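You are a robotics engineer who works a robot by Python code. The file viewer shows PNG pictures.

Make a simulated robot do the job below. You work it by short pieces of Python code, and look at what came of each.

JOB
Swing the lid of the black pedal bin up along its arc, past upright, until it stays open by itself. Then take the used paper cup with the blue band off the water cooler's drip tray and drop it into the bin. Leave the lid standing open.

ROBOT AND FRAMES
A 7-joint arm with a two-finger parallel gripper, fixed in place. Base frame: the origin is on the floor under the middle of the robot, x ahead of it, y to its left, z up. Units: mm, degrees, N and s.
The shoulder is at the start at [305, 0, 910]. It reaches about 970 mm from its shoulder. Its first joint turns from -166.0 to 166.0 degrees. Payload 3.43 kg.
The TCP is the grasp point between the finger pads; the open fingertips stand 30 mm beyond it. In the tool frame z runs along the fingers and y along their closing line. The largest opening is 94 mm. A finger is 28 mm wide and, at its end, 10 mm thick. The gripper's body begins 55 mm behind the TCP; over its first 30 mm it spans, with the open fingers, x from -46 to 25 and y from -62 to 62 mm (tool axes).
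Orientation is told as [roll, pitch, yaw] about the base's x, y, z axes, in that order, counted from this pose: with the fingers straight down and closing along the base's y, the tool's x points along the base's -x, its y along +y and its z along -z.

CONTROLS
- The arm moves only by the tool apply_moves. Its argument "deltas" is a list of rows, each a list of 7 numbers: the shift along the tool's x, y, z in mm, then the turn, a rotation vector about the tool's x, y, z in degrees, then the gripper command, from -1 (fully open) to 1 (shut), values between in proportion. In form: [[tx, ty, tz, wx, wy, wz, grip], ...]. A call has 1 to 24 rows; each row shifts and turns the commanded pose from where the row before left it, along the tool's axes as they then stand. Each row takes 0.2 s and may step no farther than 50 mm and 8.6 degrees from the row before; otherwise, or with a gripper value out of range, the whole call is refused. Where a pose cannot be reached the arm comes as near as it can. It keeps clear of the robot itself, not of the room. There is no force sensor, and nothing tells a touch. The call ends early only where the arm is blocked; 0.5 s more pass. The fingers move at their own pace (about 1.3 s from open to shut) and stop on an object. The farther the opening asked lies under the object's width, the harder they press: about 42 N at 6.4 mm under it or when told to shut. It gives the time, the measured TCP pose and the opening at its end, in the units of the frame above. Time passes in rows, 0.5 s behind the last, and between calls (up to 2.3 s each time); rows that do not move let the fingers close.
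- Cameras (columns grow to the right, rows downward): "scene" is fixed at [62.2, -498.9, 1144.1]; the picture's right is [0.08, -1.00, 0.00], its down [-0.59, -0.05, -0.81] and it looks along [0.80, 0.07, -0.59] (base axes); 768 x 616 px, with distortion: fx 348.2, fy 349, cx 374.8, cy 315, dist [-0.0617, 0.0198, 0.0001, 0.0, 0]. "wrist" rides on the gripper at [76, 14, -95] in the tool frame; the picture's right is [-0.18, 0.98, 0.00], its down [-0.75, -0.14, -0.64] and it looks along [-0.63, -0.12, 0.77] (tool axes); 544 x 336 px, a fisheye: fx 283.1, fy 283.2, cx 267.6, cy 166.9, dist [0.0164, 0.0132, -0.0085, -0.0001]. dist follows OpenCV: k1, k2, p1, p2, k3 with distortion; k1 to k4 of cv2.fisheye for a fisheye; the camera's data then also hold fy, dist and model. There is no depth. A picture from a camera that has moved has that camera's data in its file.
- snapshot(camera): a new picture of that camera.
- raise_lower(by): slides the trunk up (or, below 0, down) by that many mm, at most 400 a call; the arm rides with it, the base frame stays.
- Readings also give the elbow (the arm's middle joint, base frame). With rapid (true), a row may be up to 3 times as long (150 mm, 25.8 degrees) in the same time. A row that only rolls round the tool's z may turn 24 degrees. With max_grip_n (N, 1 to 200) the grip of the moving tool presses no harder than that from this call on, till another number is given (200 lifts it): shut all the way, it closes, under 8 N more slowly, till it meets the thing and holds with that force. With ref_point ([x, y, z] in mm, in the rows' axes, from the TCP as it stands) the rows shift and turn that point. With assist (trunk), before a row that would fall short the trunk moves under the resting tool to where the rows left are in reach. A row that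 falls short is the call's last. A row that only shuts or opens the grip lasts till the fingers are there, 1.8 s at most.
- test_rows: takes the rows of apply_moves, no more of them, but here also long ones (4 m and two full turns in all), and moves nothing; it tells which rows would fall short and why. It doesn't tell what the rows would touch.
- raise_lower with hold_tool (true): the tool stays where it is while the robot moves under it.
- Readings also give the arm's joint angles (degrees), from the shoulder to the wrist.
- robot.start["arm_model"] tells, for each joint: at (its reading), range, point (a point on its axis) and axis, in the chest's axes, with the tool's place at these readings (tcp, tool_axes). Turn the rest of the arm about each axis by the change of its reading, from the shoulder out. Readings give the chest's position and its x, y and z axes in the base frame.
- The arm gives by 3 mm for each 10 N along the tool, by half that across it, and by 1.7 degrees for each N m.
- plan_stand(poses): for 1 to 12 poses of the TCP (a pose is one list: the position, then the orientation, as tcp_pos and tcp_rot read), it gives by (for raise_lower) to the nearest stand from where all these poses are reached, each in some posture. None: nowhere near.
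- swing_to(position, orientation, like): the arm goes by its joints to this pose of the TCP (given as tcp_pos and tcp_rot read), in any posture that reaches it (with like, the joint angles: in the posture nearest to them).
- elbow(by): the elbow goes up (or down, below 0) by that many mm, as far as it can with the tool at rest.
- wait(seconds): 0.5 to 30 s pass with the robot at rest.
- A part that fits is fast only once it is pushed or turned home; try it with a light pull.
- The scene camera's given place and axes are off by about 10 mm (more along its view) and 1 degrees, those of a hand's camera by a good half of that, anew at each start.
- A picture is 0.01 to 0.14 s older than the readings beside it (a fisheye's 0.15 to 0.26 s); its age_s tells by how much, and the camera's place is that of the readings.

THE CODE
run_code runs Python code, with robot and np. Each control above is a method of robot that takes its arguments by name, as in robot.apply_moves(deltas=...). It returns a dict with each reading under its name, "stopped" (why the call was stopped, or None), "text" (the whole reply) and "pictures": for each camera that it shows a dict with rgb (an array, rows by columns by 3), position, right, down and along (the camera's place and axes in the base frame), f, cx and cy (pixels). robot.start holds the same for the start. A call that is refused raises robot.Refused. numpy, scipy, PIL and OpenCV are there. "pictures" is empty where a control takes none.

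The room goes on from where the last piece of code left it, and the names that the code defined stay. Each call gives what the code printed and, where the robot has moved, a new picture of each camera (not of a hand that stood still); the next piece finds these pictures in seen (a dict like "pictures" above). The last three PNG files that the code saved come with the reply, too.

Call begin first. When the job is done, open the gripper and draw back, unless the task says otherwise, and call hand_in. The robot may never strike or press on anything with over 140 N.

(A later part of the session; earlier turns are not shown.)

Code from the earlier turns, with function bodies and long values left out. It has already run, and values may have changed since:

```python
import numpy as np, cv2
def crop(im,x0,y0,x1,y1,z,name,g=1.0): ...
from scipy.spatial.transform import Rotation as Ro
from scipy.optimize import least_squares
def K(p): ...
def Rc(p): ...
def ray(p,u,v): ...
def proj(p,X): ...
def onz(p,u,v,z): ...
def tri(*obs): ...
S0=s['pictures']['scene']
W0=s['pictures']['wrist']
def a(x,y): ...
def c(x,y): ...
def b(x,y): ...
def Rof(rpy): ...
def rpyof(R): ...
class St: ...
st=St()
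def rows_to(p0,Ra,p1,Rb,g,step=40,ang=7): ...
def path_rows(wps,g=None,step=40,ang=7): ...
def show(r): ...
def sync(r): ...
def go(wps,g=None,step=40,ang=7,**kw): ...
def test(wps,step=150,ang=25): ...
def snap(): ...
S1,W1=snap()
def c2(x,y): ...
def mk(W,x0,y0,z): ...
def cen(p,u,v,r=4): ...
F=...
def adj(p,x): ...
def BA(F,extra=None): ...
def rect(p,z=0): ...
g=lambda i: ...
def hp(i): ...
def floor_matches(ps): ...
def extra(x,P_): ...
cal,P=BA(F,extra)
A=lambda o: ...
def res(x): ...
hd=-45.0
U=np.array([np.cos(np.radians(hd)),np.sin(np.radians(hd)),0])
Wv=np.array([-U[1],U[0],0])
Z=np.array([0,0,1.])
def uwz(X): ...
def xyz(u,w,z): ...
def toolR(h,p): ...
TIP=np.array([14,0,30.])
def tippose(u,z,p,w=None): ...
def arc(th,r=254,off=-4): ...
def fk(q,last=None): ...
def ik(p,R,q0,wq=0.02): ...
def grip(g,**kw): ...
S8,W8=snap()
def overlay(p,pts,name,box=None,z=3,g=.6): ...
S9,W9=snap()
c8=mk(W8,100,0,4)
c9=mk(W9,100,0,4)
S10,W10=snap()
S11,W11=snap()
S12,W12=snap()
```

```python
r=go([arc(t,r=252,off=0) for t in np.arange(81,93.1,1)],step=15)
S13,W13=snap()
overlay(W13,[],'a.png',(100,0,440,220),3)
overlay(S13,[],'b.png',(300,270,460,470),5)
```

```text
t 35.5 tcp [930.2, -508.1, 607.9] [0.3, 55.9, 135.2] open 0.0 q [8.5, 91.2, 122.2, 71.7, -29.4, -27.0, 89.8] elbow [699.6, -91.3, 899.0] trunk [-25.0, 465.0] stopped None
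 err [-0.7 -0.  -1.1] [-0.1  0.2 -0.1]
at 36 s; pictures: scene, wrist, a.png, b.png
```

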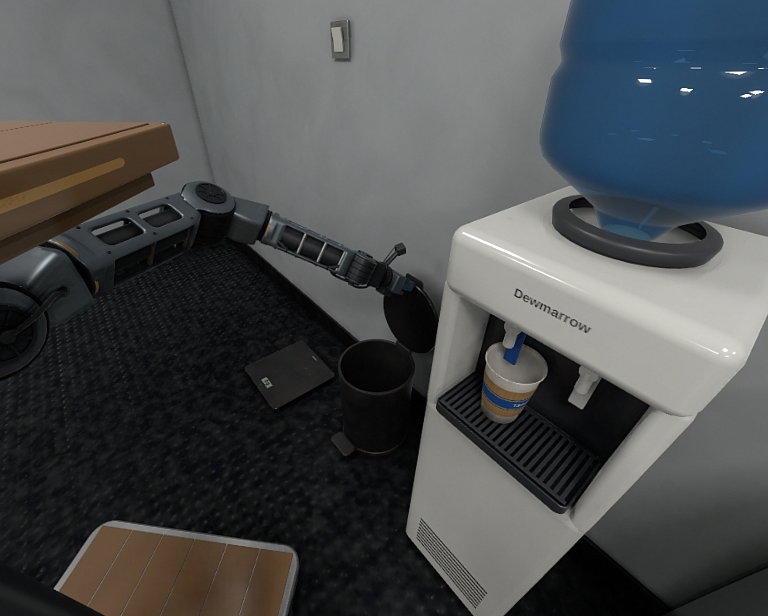

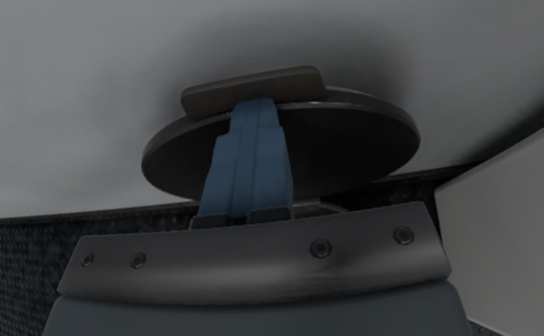

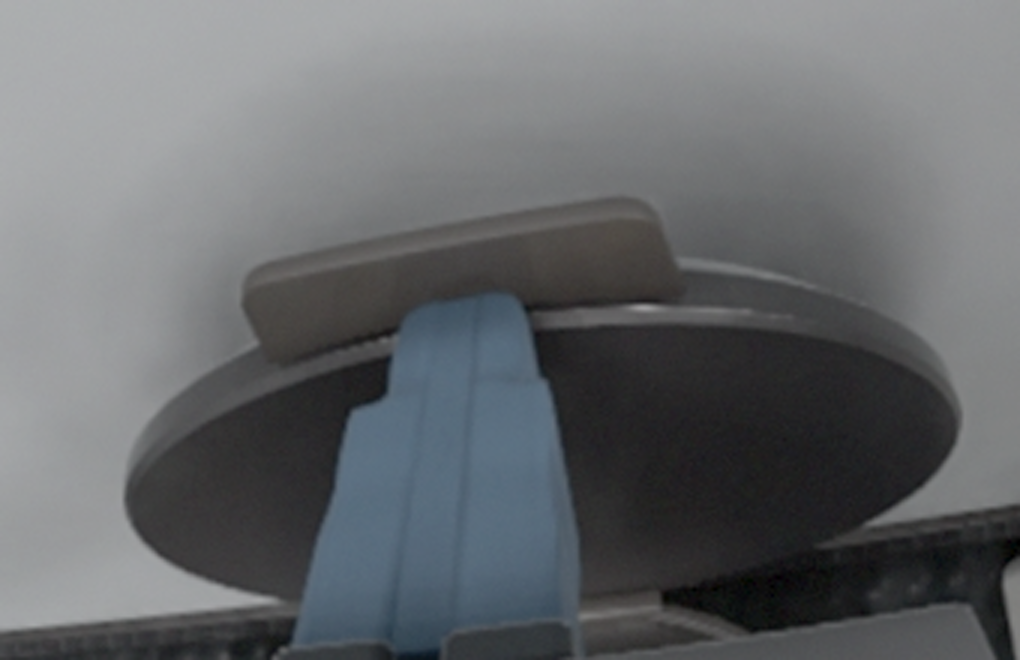

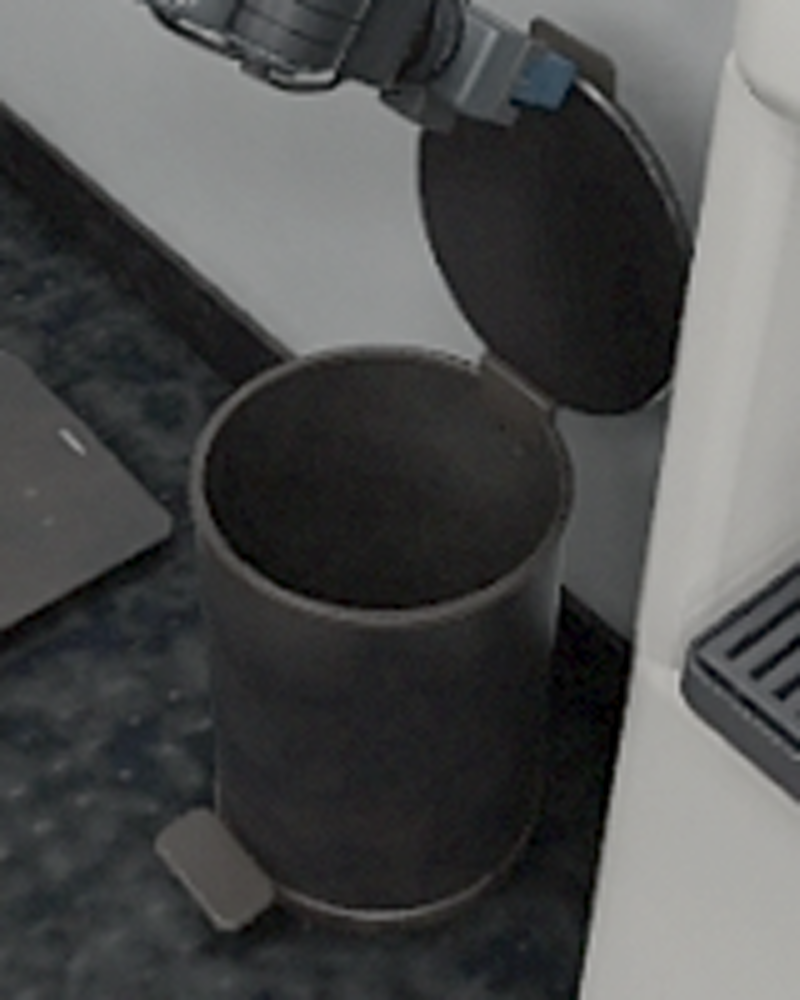

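```python
r=go([arc(t,r=252,off=0) for t in np.arange(94,96.1,1)],step=15)
robot.wait(seconds=1.5)
S14,W14=snap()
overlay(W14,[],'a.png',(100,0,440,220),3)
overlay(S14,[],'b.png',(300,260,460,470),5)
```

```text
t 36.4 tcp [938.3, -515.4, 609.4] [-0.1, 54.7, 135.0] open 0.0 q [11.0, 92.3, 124.8, 68.0, -34.9, -24.3, 92.3] elbow [693.2, -110.0, 903.3] trunk [-25.0, 465.0] stopped None
 err [-2.   2.   0.8] [ 0.1  0.1 -0. ]
at 38 s; pictures: scene, wrist, a.png, b.png
```

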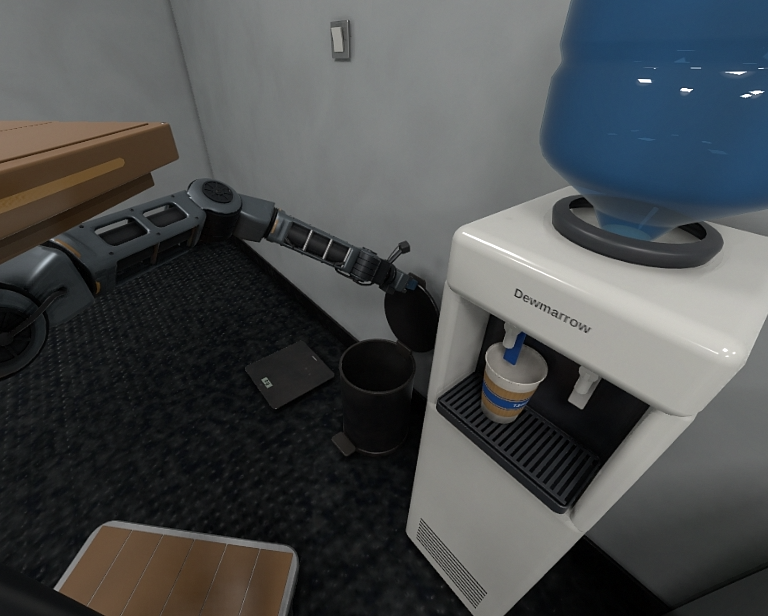

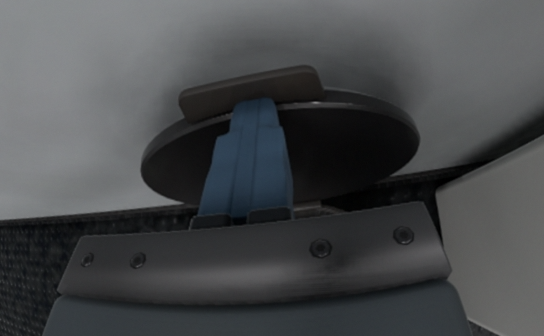

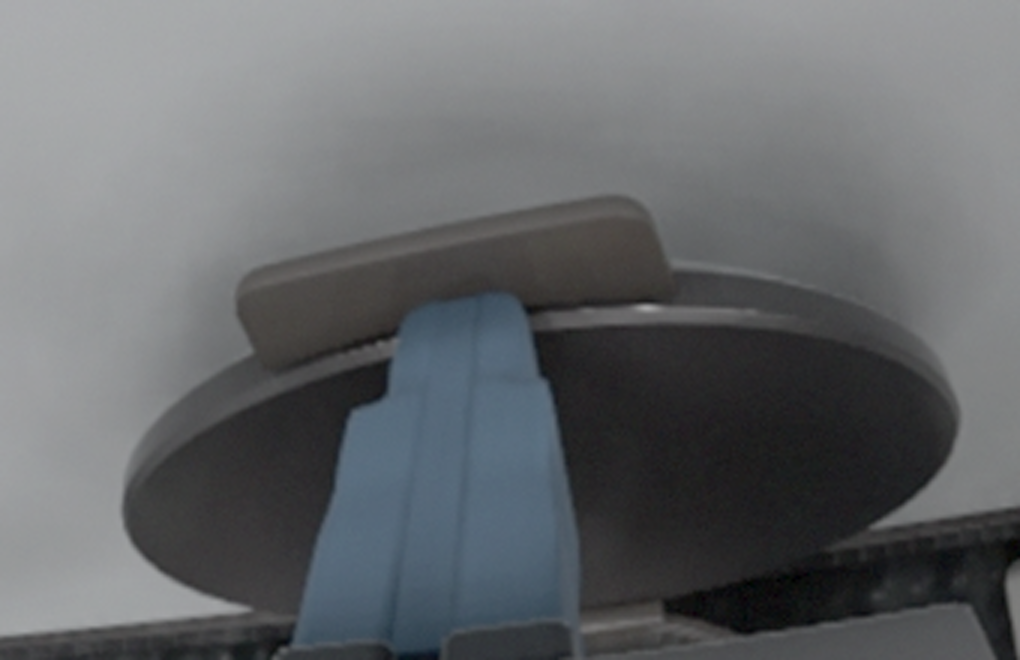

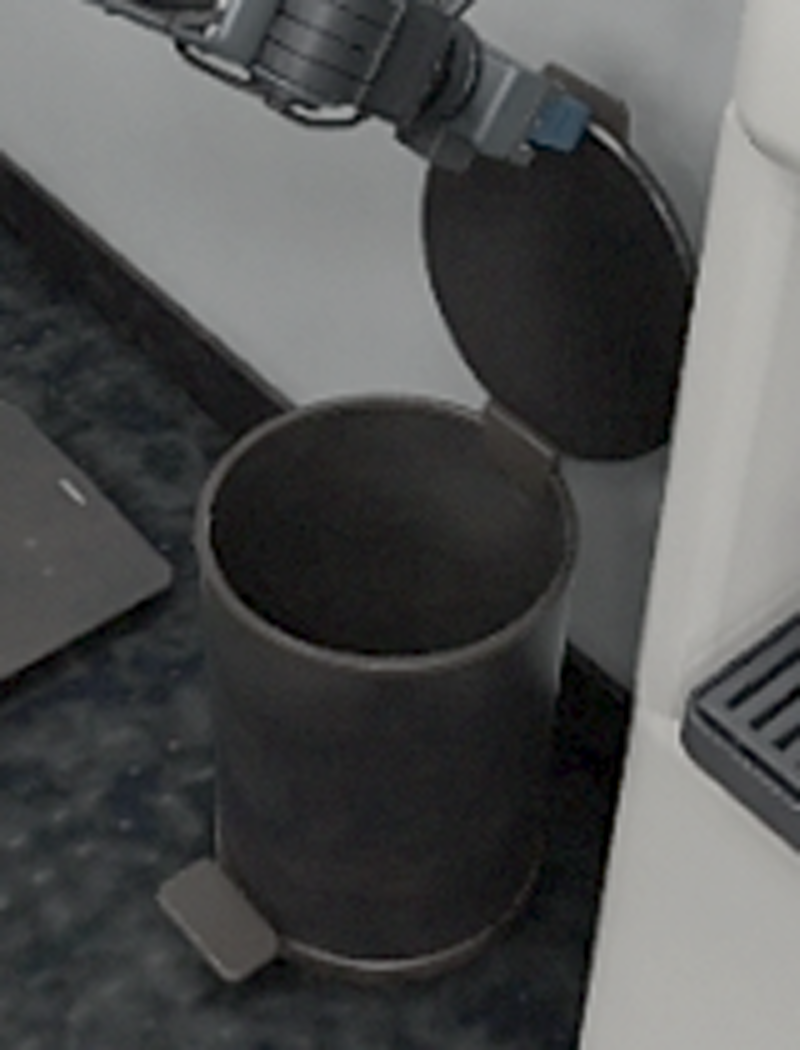

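```python
r=go([arc(t,r=252,off=0) for t in np.arange(95,85.9,-1)],step=15)
robot.wait(seconds=1.5)
S15,W15=snap()
overlay(W15,[],'a.png',(100,0,440,220),3)
overlay(S15,[],'b.png',(300,260,460,470),5)
def shift(pa,pb,box):
    x0,y0,x1,y1=box;f=lambda p:p['rgb'][y0:y1,x0:x1].mean(2).astype(np.float32)
    w=np.eye(2,3,dtype=np.float32);_,w=cv2.findTransformECC(f(pa),f(pb),w,cv2.MOTION_TRANSLATION);return np.round(w[:,2],2).tolist()
for p in (S13,S14,S15): print(shift(S12,p,(334,355,410,400)),shift(S0,p,(328,428,400,462)))
```

```text
t 40.2 tcp [908.4, -486.8, 608.2] [-0.1, 58.0, 135.1] open 0.0 q [3.4, 88.8, 119.5, 79.8, -18.6, -32.2, 84.8] elbow [705.0, -56.7, 890.4] trunk [-25.0, 465.0] stopped None
 err [-0.6 -0.6  0.9] [ 0.2 -0.2 -0.1]
[-0.03999999910593033, 0.009999999776482582] [-0.05000000074505806, 0.019999999552965164]
[1.1100000143051147, -0.6100000143051147] [0.5099999904632568, 0.07999999821186066]
[0.44999998807907104, 0.18000000715255737] [0.6200000047683716, 0.46000000834465027]
at 42 s; pictures: scene, wrist, a.png, b.png
```

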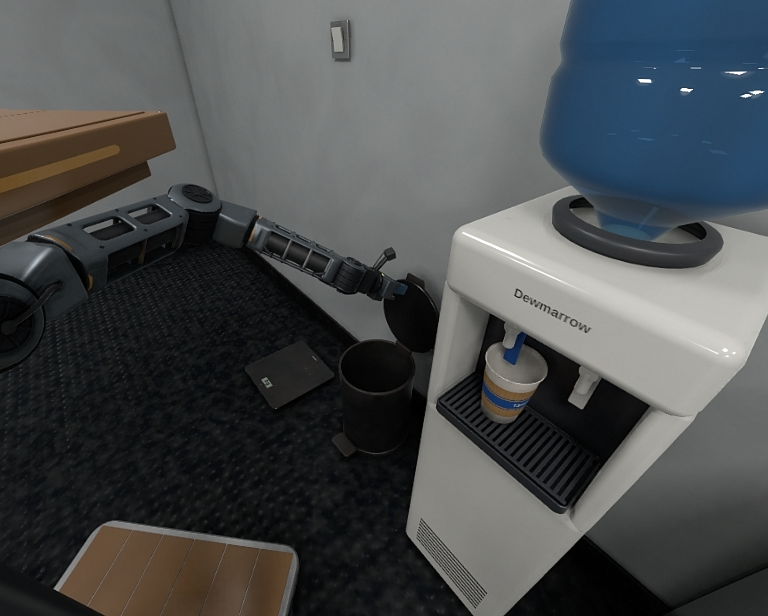

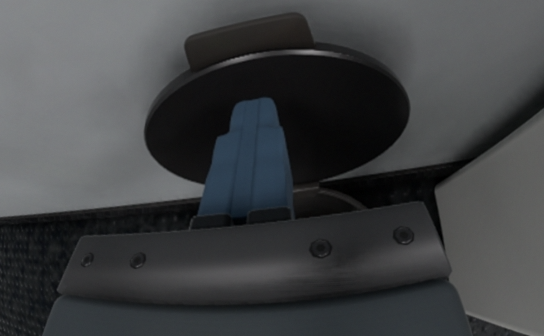

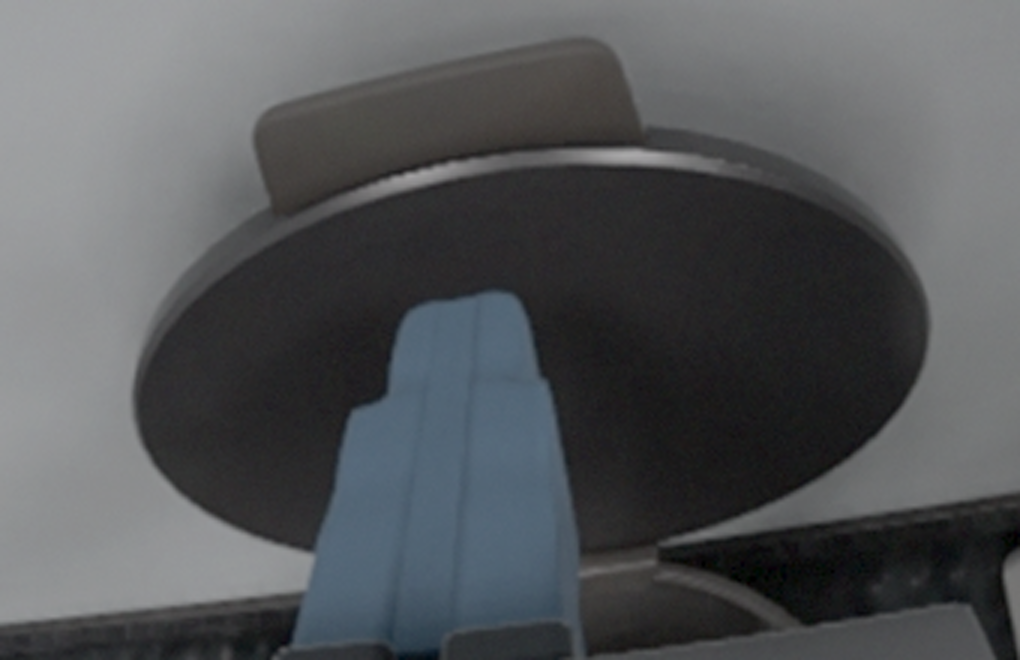

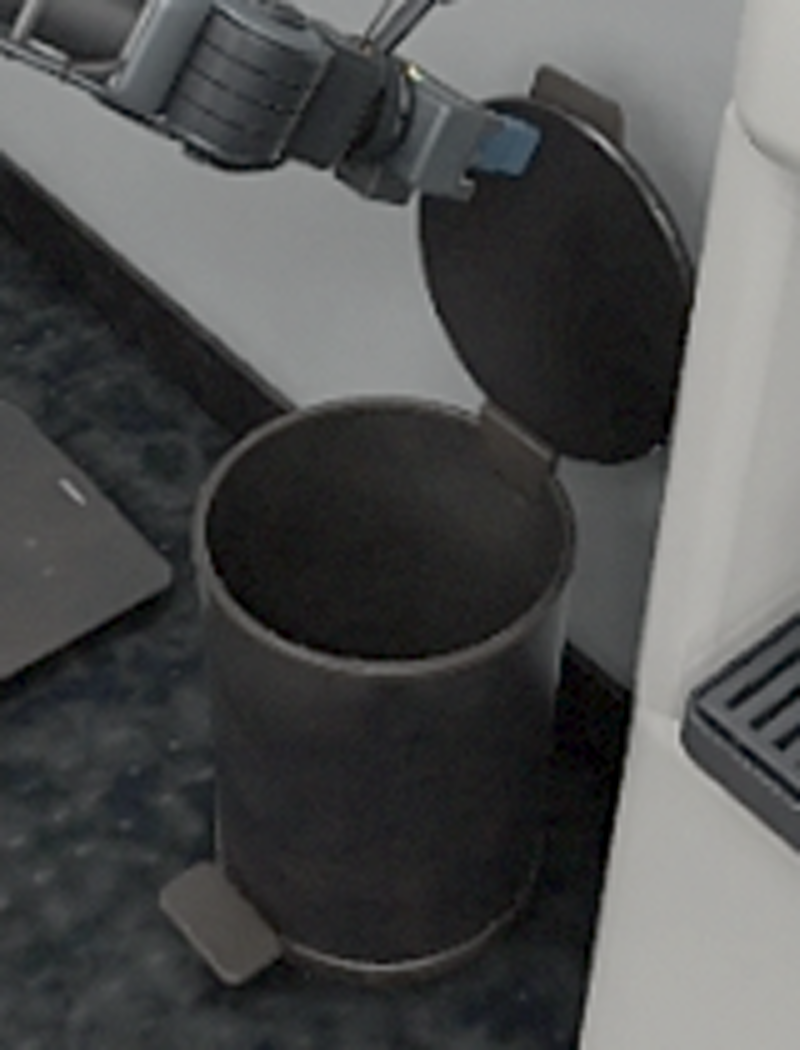

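```python
r=go([tippose(900,640,30),tippose(720,700,20)])
S16,W16=snap()
Sa=adj(S0,cal)
for nm,o in {'trayL':[b(70,520),(W0,200,165)],'trayR':[b(575,950),(W0,93,116),(W1,32,126)]}.items():
    X,e=tri(*[A(q) for q in o]);print(nm,uwz(X),e)
print(uwz(onz(Sa,407,532,0)),uwz(onz(Sa,480,620,0)))
pth=[tippose(620,760,15,w=150),tippose(600,790,15,w=0),tippose(600,790,15,w=-130),tippose(680,760,5,w=-130),tippose(790,760,5,w=-130)]
test(pth)
q=np.array(r['joint angles'])
for p,R in pth:
    q,e=ik(p,R,q);print(q,round(e,1),fk(q)[2][3],fk(q)[2][5])
print(r['chest position'])
```

```text
t 45.2 tcp [696.4, -273.1, 696.7] [-0.2, 69.8, 135.1] open 0.0 q [-37.4, 78.8, 113.4, 142.4, 5.4, -63.6, 94.8] elbow [637.2, 209.4, 818.8] trunk [-26.0, 464.0] stopped None
 err [-0.8  1.3 -0.4] [ 0.3 -0.2 -0. ]
trayL [726.5 -86.1 670.2] [7.9, 7.9]
trayR [ 725.3 -318.7  673. ] [4.6, 1.2, 4.9]
[748.1 -54.1   0. ] [ 748.4 -331.     0. ]
7 would fall short: row 1, 2, 3, 4, 5, 6 (row 1: joint 4 at its end (1 is at the shoulder); short by 58.0 mm and 1.0 degrees; another posture of the arm reaches the last pose; with assist the robot looks for a place from which the rows are in reach)
[   2.2   77.   118.4  147.    16.7 -111.3   82.3] 77.3 [693.  -48.  801.1] [ 390.2 -236.5  758.6]
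[  34.3   30.4   77.   147.    45.  -115.   141.1] 15.7 [ 459.6 -149.6  567. ] [ 255.  -277.9  833. ]
[  61.7   33.3   60.1  131.3   49.1 -115.   137.8] 0.0 [ 389.3 -224.4  584.3] [ 169.2 -353.2  837.3]
[ 49.1  29.   65.3 121.7  51.5 -93.1 129.2] 0.0 [ 416.4 -180.6  565.5] [ 222.5 -406.4  766.6]
[ 47.2  36.   59.1 109.   42.1 -83.1 124.5] 0.0 [ 453.7 -207.7  596.2] [ 300.2 -484.2  766.6]
[307.4, 0.6, 908.7]
at 45 s; pictures: scene, wrist
```

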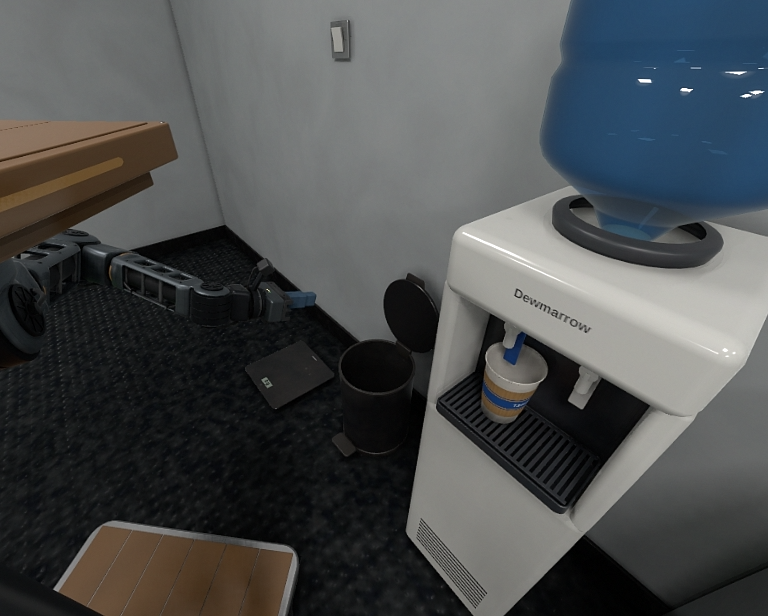

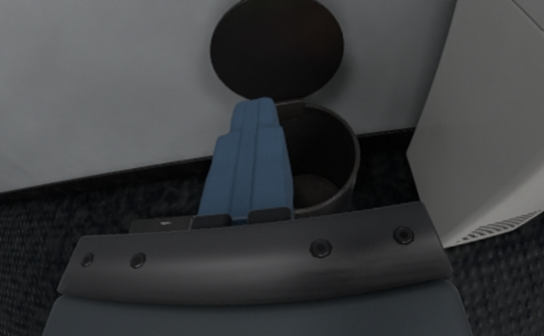

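```python
print('cup base front',uwz(onz(*A(b(300,608)),673)))
rimS=[b(262,340),b(285,300),b(330,287),b(440,302),b(500,360),b(512,410),b(480,447),b(410,458),b(330,435),b(280,395)]
for z in (760,775,790,805):
    f=lambda x:[np.linalg.norm(uwz(onz(*A(o),z))[:2]-x[:2])-x[2] for o in rimS]
    r_=least_squares(f,[780,-140,40]);print(z,r_.x,np.std(r_.fun))
import copy
def lastat(dz):
    l={'chest axes':st.last['chest axes'],'chest position':list(np.array(st.last['chest position'])+[0,0,dz])};return l
def sim(pth,dz,q,p0=None,R0_=None,verbose=True):
    keep=st.last;st.last=lastat(dz)
    try:
        p_,R_=(st.p,st.R) if p0 is None else (p0,R0_)
        q,e=ik(p_,R_,np.array(q,float))
        for p,R in pth:
            n=4;emax=0
            for t in np.linspace(0,1,n+1)[1:]:
                Ri=R_@Ro.from_rotvec(t*Ro.from_matrix(R_.T@R).as_rotvec()).as_matrix()
                q,e=ik(p_+(p-p_)*t,Ri,q);emax=max(e,emax)
            p_,R_=p,R
            if verbose: print(q,round(emax,1),uwz(fk(q)[2][3]))
    finally: st.last=keep
    return q
pth=[tippose(680,740,15,w=150),tippose(640,780,15,w=0),tippose(620,780,15,w=-130),tippose(680,740,5,w=-130),tippose(800,740,5,w=-130)]
for dz in (150,250,350):
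    print(dz);sim(pth,dz,st.last['joint angles'])
```

```text
cup base front [ 773.  -173.4  673. ]
760 [ 830.1 -151.    49.6] 1.012981176282146
775 [ 813.9 -157.    47.7] 0.974757956092881
790 [ 797.7 -163.    45.8] 0.9365347359036703
805 [ 781.5 -169.    44. ] 0.8983115157144236
150
[-28.8  49.5 130.4 135.   37.1 -75.8 100.8] 0.0 [325.4 487.  778.6]
[ -6.4  27.4 117.7 133.7  46.  -90.4 118.3] 0.0 [348.3 327.8 693.8]
[ 37.   20.9  84.9 119.4  52.3 -96.2 118.5] 0.0 [366.6 198.9 684.8]
[ 30.7  23.4  90.  106.   58.9 -83.7 105.4] 0.0 [380.6 218.9 690.3]
[ 37.4  33.8  79.3  92.3  49.2 -75.6  99.5] 0.0 [449.4 209.7 729.5]
250
[-33.7  44.2 138.5 120.8  48.  -66.2  91.6] 0.0 [292.4 466.8 850.4]
[-23.1  24.3 134.3 121.4  53.5 -77.6 107.6] 0.0 [294.4 337.1 781.3]
[-19.4   0.7 128.3 108.   66.1 -71.1 114.9] 0.0 [235.4 186.7 756.8]
[-26.1  -4.3 124.1  91.6  84.3 -53.5  98.9] 0.0 [229.7 157.5 759.9]
[-50.7 -20.2 124.4  77.3  98.3 -30.9  96.6] 0.0 [263.9  61.6 789.5]
350
[-28.   41.8 142.1 103.8  56.4 -64.5  75.4] 0.0 [310.6 444.7 938.7]
[-20.3  25.1 137.4 105.9  58.5 -73.7  91.3] 0.0 [300.4 337.7 882.8]
[-17.5   2.1 127.8  92.8  71.2 -66.7  98.4] 0.0 [239.2 195.  856.5]
[-31.5  -8.4 124.2  72.1 101.6 -49.6  77.2] 0.0 [228.6 131.5 864.6]
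[-62.7 -22.4 132.5  54.6 126.6 -34.9  63.7] 0.0 [297.4  56.4 897.7]
at 45 s; pictures: none, as the robot has not moved
```

```python
r=robot.raise_lower(by=170,hold_tool=True);show(r);sync(r)
grip(-1)
pth=[tippose(670,740,15,w=150),tippose(630,780,15,w=0),tippose(620,790,10,w=-100)]
t=test(pth)
if 'every row' in t['text']:
    r=go(pth);S17,W17=snap();overlay(W17,[],'a.png',(100,0,440,220),4,g=.8)
```

```text
t 48.3 tcp [697.9, -273.4, 696.2] [-0.1, 69.8, 135.1] open 0.0 q [-41.8, 62.0, 130.1, 124.5, 29.9, -51.9, 90.8] elbow [582.2, 206.9, 871.0] trunk [-196.0, 294.0] stopped None
t 49.9 tcp [698.4, -273.6, 696.4] [-0.5, 70.1, 134.7] open 94.0 q [-41.7, 61.9, 130.1, 124.4, 30.2, -51.8, 90.8] elbow [582.7, 205.3, 868.3] trunk [-196.0, 294.0] stopped None
5 every row is in reach
t 53.8 tcp [344.5, -483.5, 781.9] [0.8, 80.2, 135.6] open 94.0 q [-7.1, 4.6, 116.9, 121.5, 65.0, -75.4, 123.9] elbow [324.1, -31.3, 677.8] trunk [-196.0, 294.0] stopped None
 err [-0.6  3.   0.5] [-0.2  0.2 -0.1]
at 54 s; pictures: scene, wrist, a.png
```

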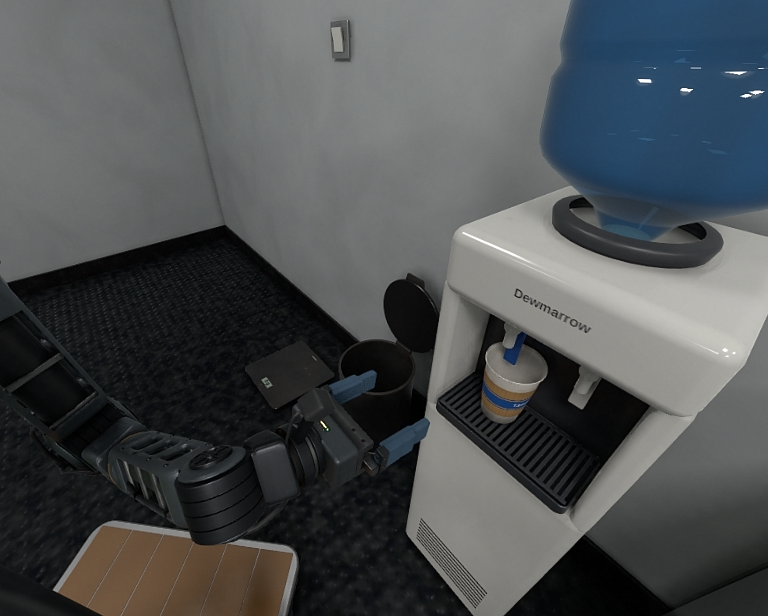

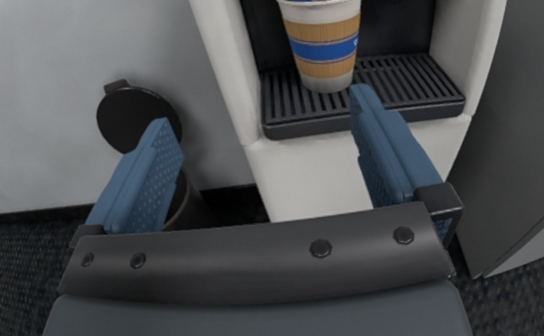

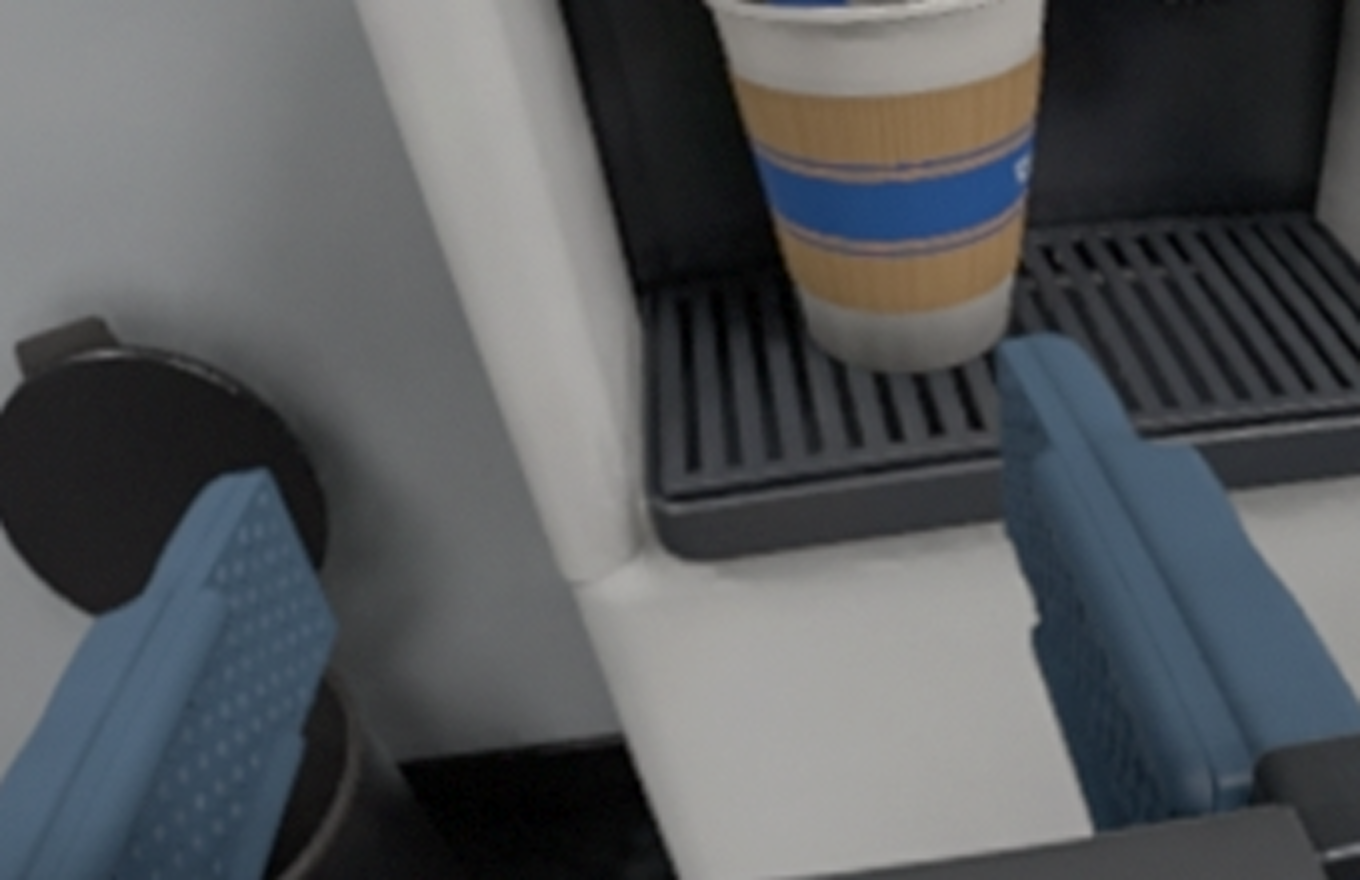

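```python
pth=[tippose(660,760,-15,w=-150)]
t=test(pth)
if 'every row' in t['text']:
    r=go(pth);S18,W18=snap();overlay(W18,[],'a.png',(160,0,440,200),5,g=.8)
```

```text
1 every row is in reach
t 55.1 tcp [342.7, -553.0, 740.7] [-179.5, 74.8, -44.5] open 94.0 q [-15.4, -8.7, 111.5, 93.6, 112.5, -50.0, 86.1] elbow [241.9, -57.9, 685.4] trunk [-196.0, 294.0] stopped None
 err [0.  1.8 2. ] [-0.   0.2  0.1]
at 55 s; pictures: scene, wrist, a.png
```

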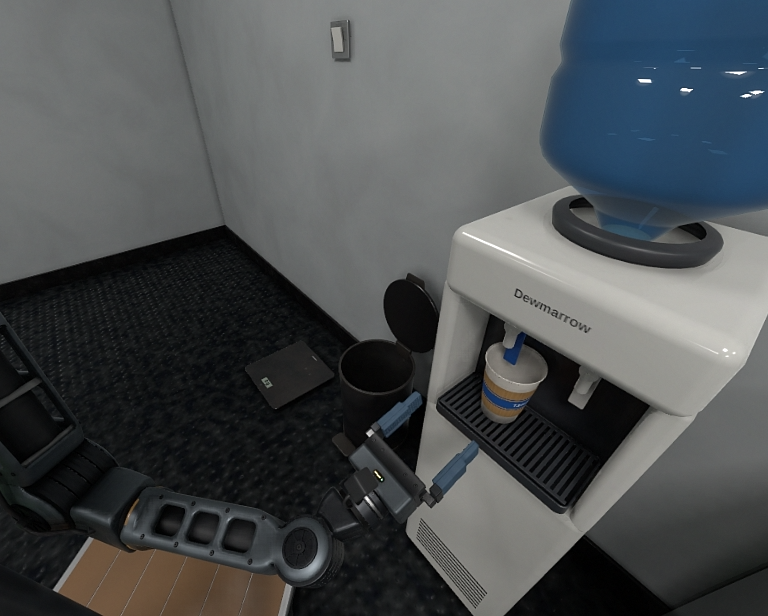

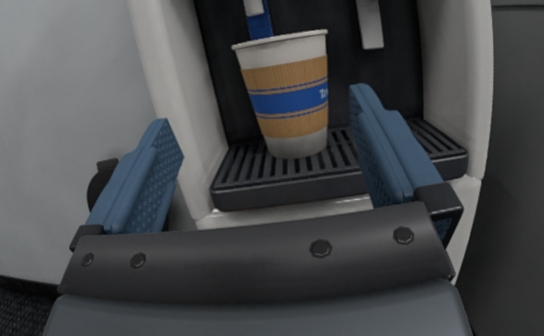

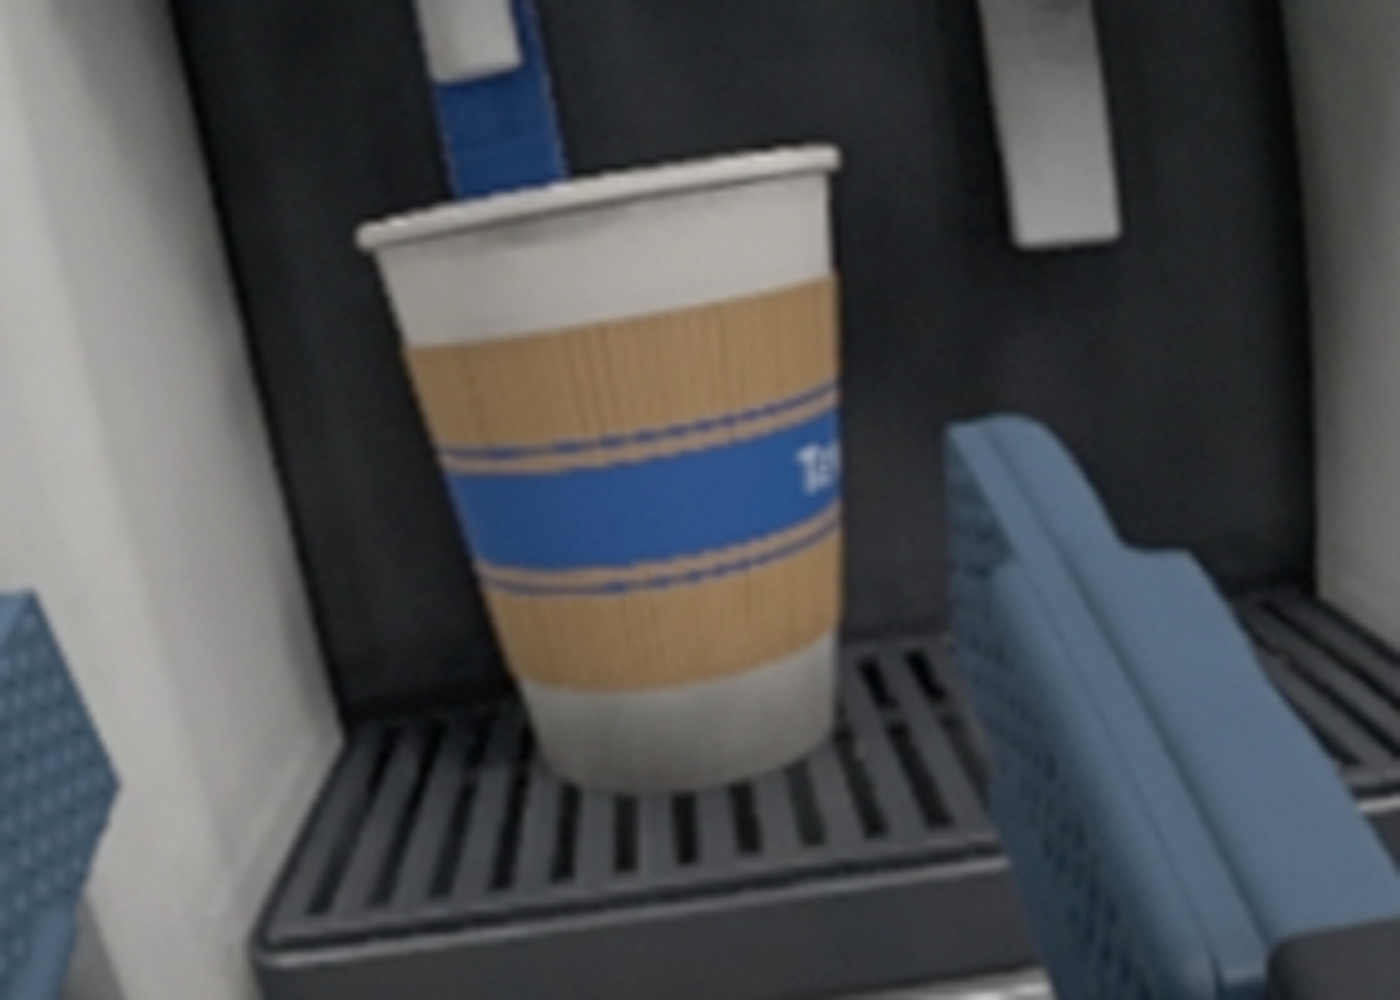

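```python
def tp(u,w,z,p,h=None):
    R=toolR(hd if h is None else h,p);return xyz(u,w,z)-R@TIP,R
pth=[tp(690,-160,830,-5)]
pth2=[tp(680,-240,810,-5,h=hd+20)]
t=test(pth+pth2)
if 'every row' in t['text']:
    r=go(pth);S19,W19=snap();overlay(W19,[],'a.png',(160,0,440,200),5,g=.8)
    r=go(pth2);S20,W20=snap();overlay(W20,[],'b.png',(130,0,410,200),5,g=.8)
```

```text
2 would fall short: row 2 (row 2: the arm would meet the robot's body; short by 31.0 mm and 6.0 degrees; another posture of the arm reaches the last pose; with assist the robot looks for a place from which the rows are in reach)
at 55 s; pictures: scene, wrist
```

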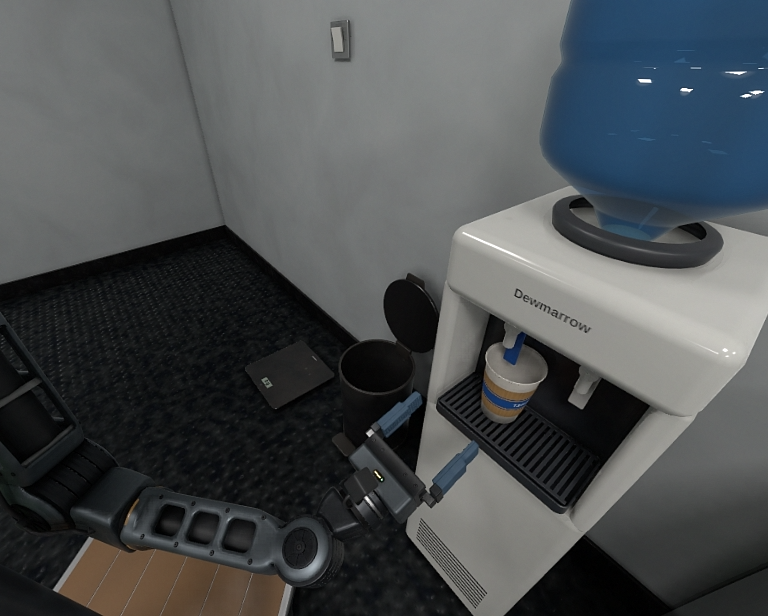

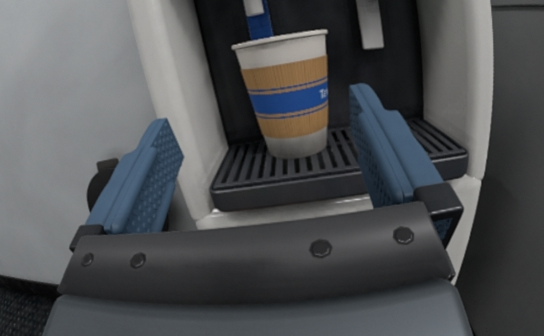

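```python
pth=[tp(700,-160,840,-3)]
pth2=[tp(700,-250,810,-5)]
t=test(pth+pth2)
if 'every row' in t['text']:
    r=go(pth);S19,W19=snap();overlay(W19,[],'a.png',(160,0,440,200),5,g=.8)
    r=go(pth2);S20,W20=snap();overlay(W20,[],'b.png',(70,0,350,200),5,g=.8)
```

```text
2 every row is in reach
t 56.1 tcp [361.7, -585.3, 826.4] [-178.0, 86.7, -43.4] open 94.0 q [-21.8, -23.7, 107.6, 106.2, 88.5, -36.4, 123.4] elbow [156.6, -98.8, 716.2] trunk [-196.0, 294.0] stopped None
 err [0.5 2.1 2. ] [-0.4  0.3  0.1]
t 57.7 tcp [296.6, -650.0, 794.7] [179.3, 84.6, -46.1] open 94.0 q [-38.9, -26.1, 130.9, 86.4, 104.3, -45.0, 103.4] elbow [166.9, -148.2, 731.4] trunk [-196.0, 294.0] stopped None
 err [-1.3  1.5  1.3] [-0.4  0.4 -0.1]
at 58 s; pictures: scene, wrist, a.png, b.png
```

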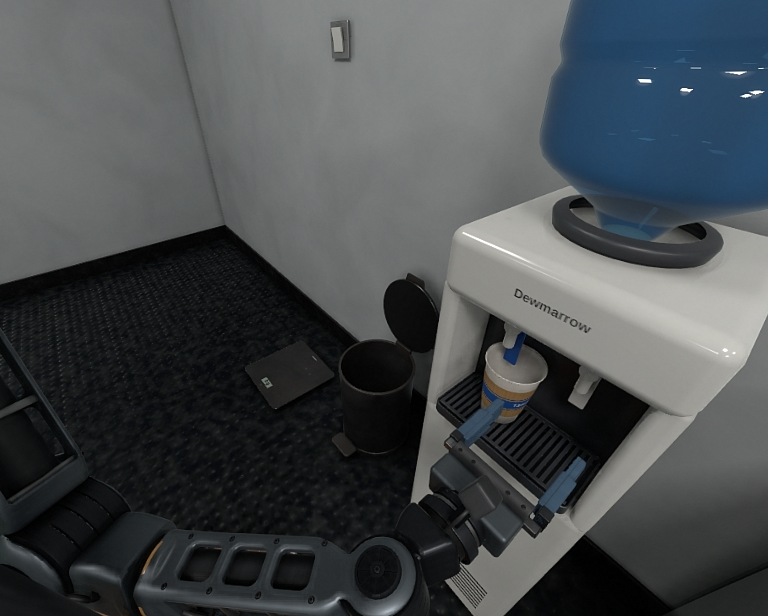

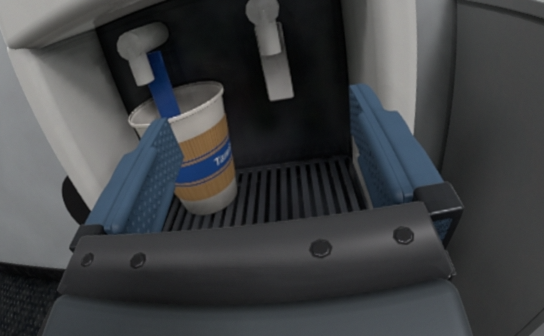

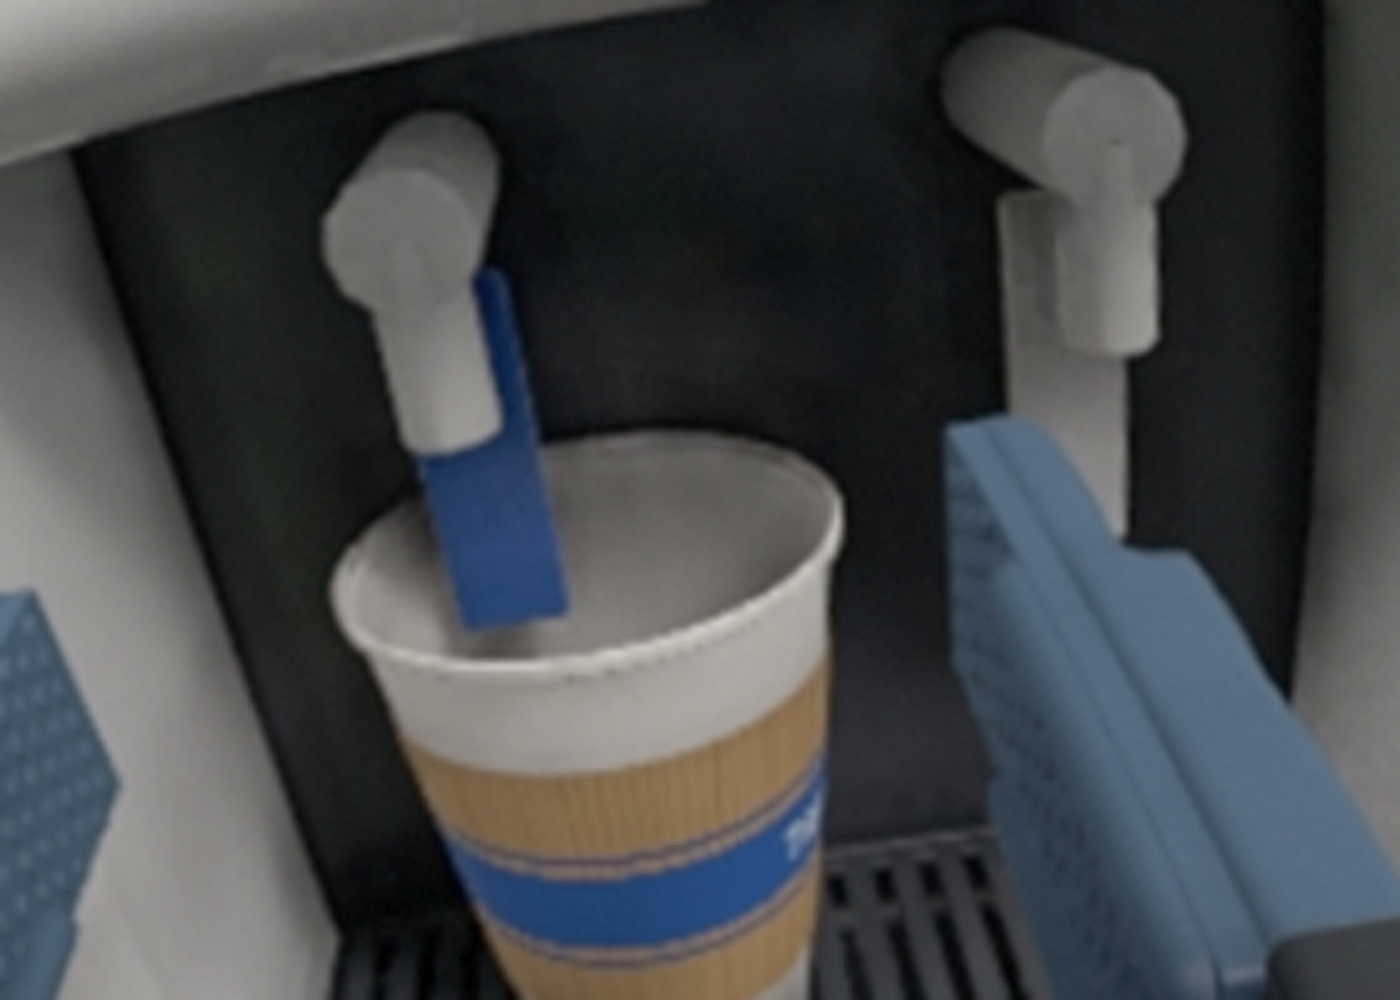

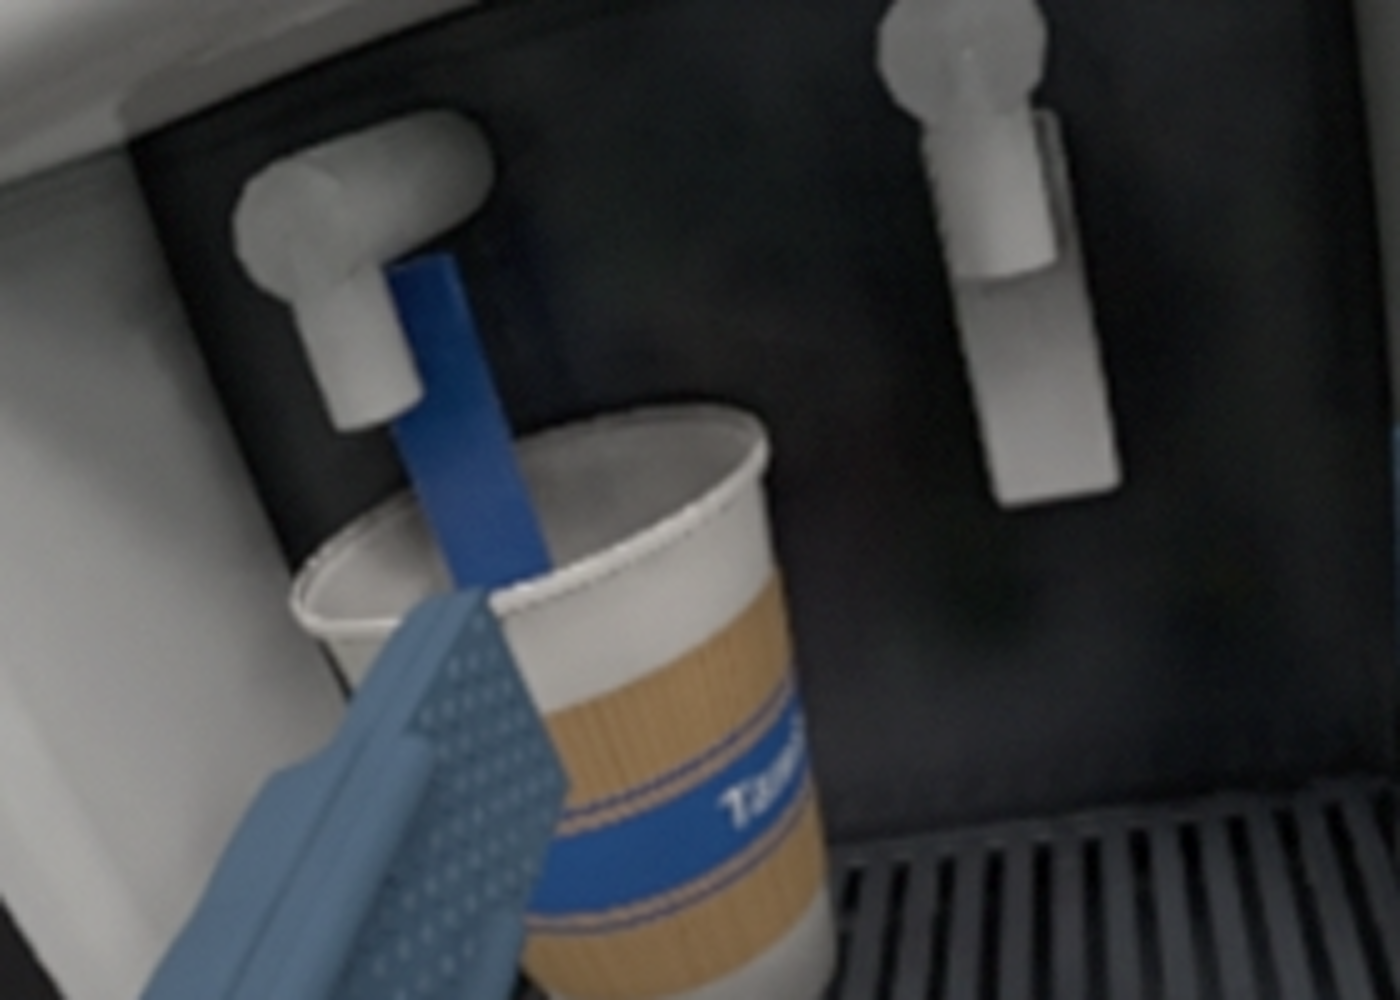

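```python
c17=mk(W17,100,0,4);c18=mk(W18,160,0,5);c19=mk(W19,160,0,5);c20=mk(W20,70,0,5)
F2=dict(F)
F2.update({'bpL':[b(333,352),c19(465,632)],'bpR':[b(379,381),c19(570,612)],
'wpL':[b(591,522),c18(1015,250),c20(1000,508)],'wpR':[b(650,559),c18(1121,238),c20(1122,488)],
'bpTR':[c19(500,268),c20(453,252)],
'bsp':[c18(480,72),c19(455,432),c20(382,410),b(353,298)],
'wsp':[c19(1112,337),c20(1005,262),b(641,478)],
'btap':[c19(400,240),c20(287,230)],'wtap':[c19(1115,135),c20(962,50)],
'backTL':[c19(70,150),c20(125,143)],
'backBL':[c17(640,292),c18(345,730),c19(338,932),b(222,408)],
'backBR':[c17(1315,210),c18(1315,592),c20(1410,770)],
'T':[c18(800,458),c19(786,828),c20(720,802)],
})
cal2,P2=BA(F2,extra)
for k in P2: print(k,uwz(P2[k]))
```

```text
cal [4.21, 2.0, -2.97, -0.27, -0.76, 0.17, -1.95, -13.01, -9.91, -1.38, -0.18, -0.85]
tab1 [ 729.2 -354.3  352.7] [0.6, 0.7, 0.8, 1.2, 0.7, 0.4]
tab2 [ 777.2 -306.3  352.1] [0.5, 0.4, 1.5, 0.3, 1.0, 0.4, 1.6]
h1 [ 918.5 -545.3  358.5] [1.0, 1.4, 0.4, 1.2, 1.0, 0.7]
h2 [ 968.3 -498.3  356.6] [0.6, 0.8, 1.2, 1.0, 0.3, 0.6]
ped1 [ 698.9 -341.2   33.8] [0.2, 0.5, 1.1, 0.7, 0.6]
ped2 [ 769.6 -274.    27.6] [0.5, 0.5, 1.6, 0.6, 0.4]
logo [1184.  -117.2   19.3] [0.5, 1.9, 0.7, 1.0, 0.4]
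disp [1008.8   49.7   25.3] [0.1, 0.1]
bpL [ 484.7 -669.6  764.4] [1.0, 0.5]
bpR [ 469.7 -685.2  764.6] [1.0, 0.5]
wpL [ 400.8 -746.3  766.6] [0.2, 1.3, 1.4]
wpR [ 384.2 -761.6  767.3] [0.7, 0.8, 1.8]
bpTR [ 473.5 -689.1  835.2] [0.0, 0.0]
bsp [ 456.2 -659.9  816.3] [1.5, 2.3, 1.0, 0.4]
wsp [ 378.4 -739.   815.5] [0.2, 0.5, 0.6]
btap [ 453.9 -654.3  851.7] [0.2, 0.2]
wtap [ 375.4 -736.9  850.8] [0.7, 0.6]
backTL [ 546.4 -649.1  875.9] [1.5, 4.5]
backBL [ 533.5 -643.7  679.5] [1.8, 1.1, 1.0, 2.5]
backBR [ 368.  -828.   671.8] [1.2, 1.4, 1.5]
T [ 411.  -678.1  737.9] [0.7, 2.1, 1.8]
tab1 [766.1 265.1 352.7]
tab2 [766.2 333.  352.1]
h1 [1035.1  263.9  358.5]
h2 [1037.   332.4  356.6]
ped1 [735.4 252.9  33.8]
ped2 [737.9 350.5  27.6]
logo [920.1 754.4  19.3]
disp [678.2 748.5  25.3]
bpL [ 816.2 -130.8  764.4]
bpR [ 816.7 -152.4  764.6]
wpL [ 811.2 -244.3  766.6]
wpR [ 810.3 -266.9  767.3]
bpTR [ 822.  -152.5  835.2]
bsp [ 789.2 -144.1  816.3]
wsp [ 790.1 -255.   815.5]
btap [ 783.6 -141.7  851.7]
wtap [ 786.5 -255.6  850.8]
backTL [845.3 -72.6 875.9]
backBL [832.5 -77.9 679.5]
backBR [ 845.7 -325.3  671.8]
T [ 770.1 -188.9  737.9]
at 58 s; pictures: none, as the robot has not moved
```

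```python
cal=cal2
def circ_pts(cx,cy,z,R,n=720):
    t=np.linspace(0,2*np.pi,n);return np.array([xyz(cx,cy,z)])+R*np.c_[np.cos(t),np.sin(t),0*t]
def cdist(o,pts):
    uv=proj(adj(o[0],cal),pts);return np.min(np.hypot(uv[:,0]-o[1],uv[:,1]-o[2]))
rimO=[b(263,340),b(287,301),b(330,288),b(440,303),b(498,360),b(510,410),b(480,445),b(410,456),b(330,433),b(282,395),
c19(338,595),c19(370,525),c19(560,445),c19(680,433),c19(790,455),c19(838,520),c19(780,590),c19(650,650),c19(500,672),c19(390,655),
c20(297,600),c20(350,530),c20(560,432),c20(700,408),c20(762,440),c20(700,510),c20(560,580),c20(350,628),
c18(366,236),c18(832,154),c18(600,188),c17(830,14),c17(960,4)]
f=lambda x:[cdist(o,circ_pts(*x,n=3000)) for o in rimO]
r_=least_squares(f,[798,-160,790,45],diff_step=1e-4);print('rim',r_.x,r_.fun);RIM=r_.x
baseO=[c18(555,765),c18(600,788),c18(670,795),c18(750,782),c18(815,752),c17(830,352),c17(870,370),c17(920,372),c17(970,358),c17(998,338),b(262,585),b(300,608),b(340,615),b(375,603)]
f=lambda x:[cdist(o,circ_pts(*x,n=3000)) for o in baseO]+[(x[0]-RIM[0])/2,(x[1]-RIM[1])/2]
r_=least_squares(f,[798,-160,675,30],diff_step=1e-4);print('base',r_.x,r_.fun);BASE=r_.x
# tray front top edge
ed=[c17(700,507),c17(850,484),c17(990,462),c17(1200,437),c17(1350,418),c18(300,958),c18(600,915),c18(980,860),c18(1390,800),b(100,558),b(300,742),b(530,935)]
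def f(x):
    w=np.linspace(-340,-60,3000);pts=np.outer(x[0]+x[2]*(w+200),U)+np.outer(w,Wv)+x[1]*Z
    return [cdist(o,pts) for o in ed]
r_=least_squares(f,[725,675,0.001],diff_step=1e-4,x_scale=[1,1,.01]);print('edge',r_.x.tolist(),r_.fun)
pts=list(circ_pts(*RIM,n=37))+list(circ_pts(*BASE,n=25))
overlay(W18,pts,'a.png',(160,0,480,230),4,g=.8);overlay(W19,pts,'b.png',(160,0,480,260),4,g=.8);overlay(S0,pts,'c.png',(420,290,660,530),4,g=.8)
```

```text
rim [ 797.3 -160.1  789.9   46. ] [0.6 0.6 1.  0.9 0.4 0.1 0.1 0.3 0.  0.1 0.4 1.8 0.5 0.3 0.5 1.3 1.  0.2
 0.7 0.8 1.7 0.7 0.5 0.1 0.6 1.4 1.4 0.4 1.4 1.5 1.3 0.  0.5]
base [ 795.7 -161.2  678.7   30.3] [ 1.2  1.5  0.6  0.2  0.1  1.4  1.4  0.8  0.2  0.9  0.7  0.3  0.4  0.4
 -0.8 -0.5]
edge [717.77830186564, 680.9630432894013, 0.010362782736312956] [0.5 0.3 0.5 0.3 1.1 0.4 0.2 0.2 0.5 1.  1.2 0.4]
at 58 s; pictures: a.png, b.png, c.png
```

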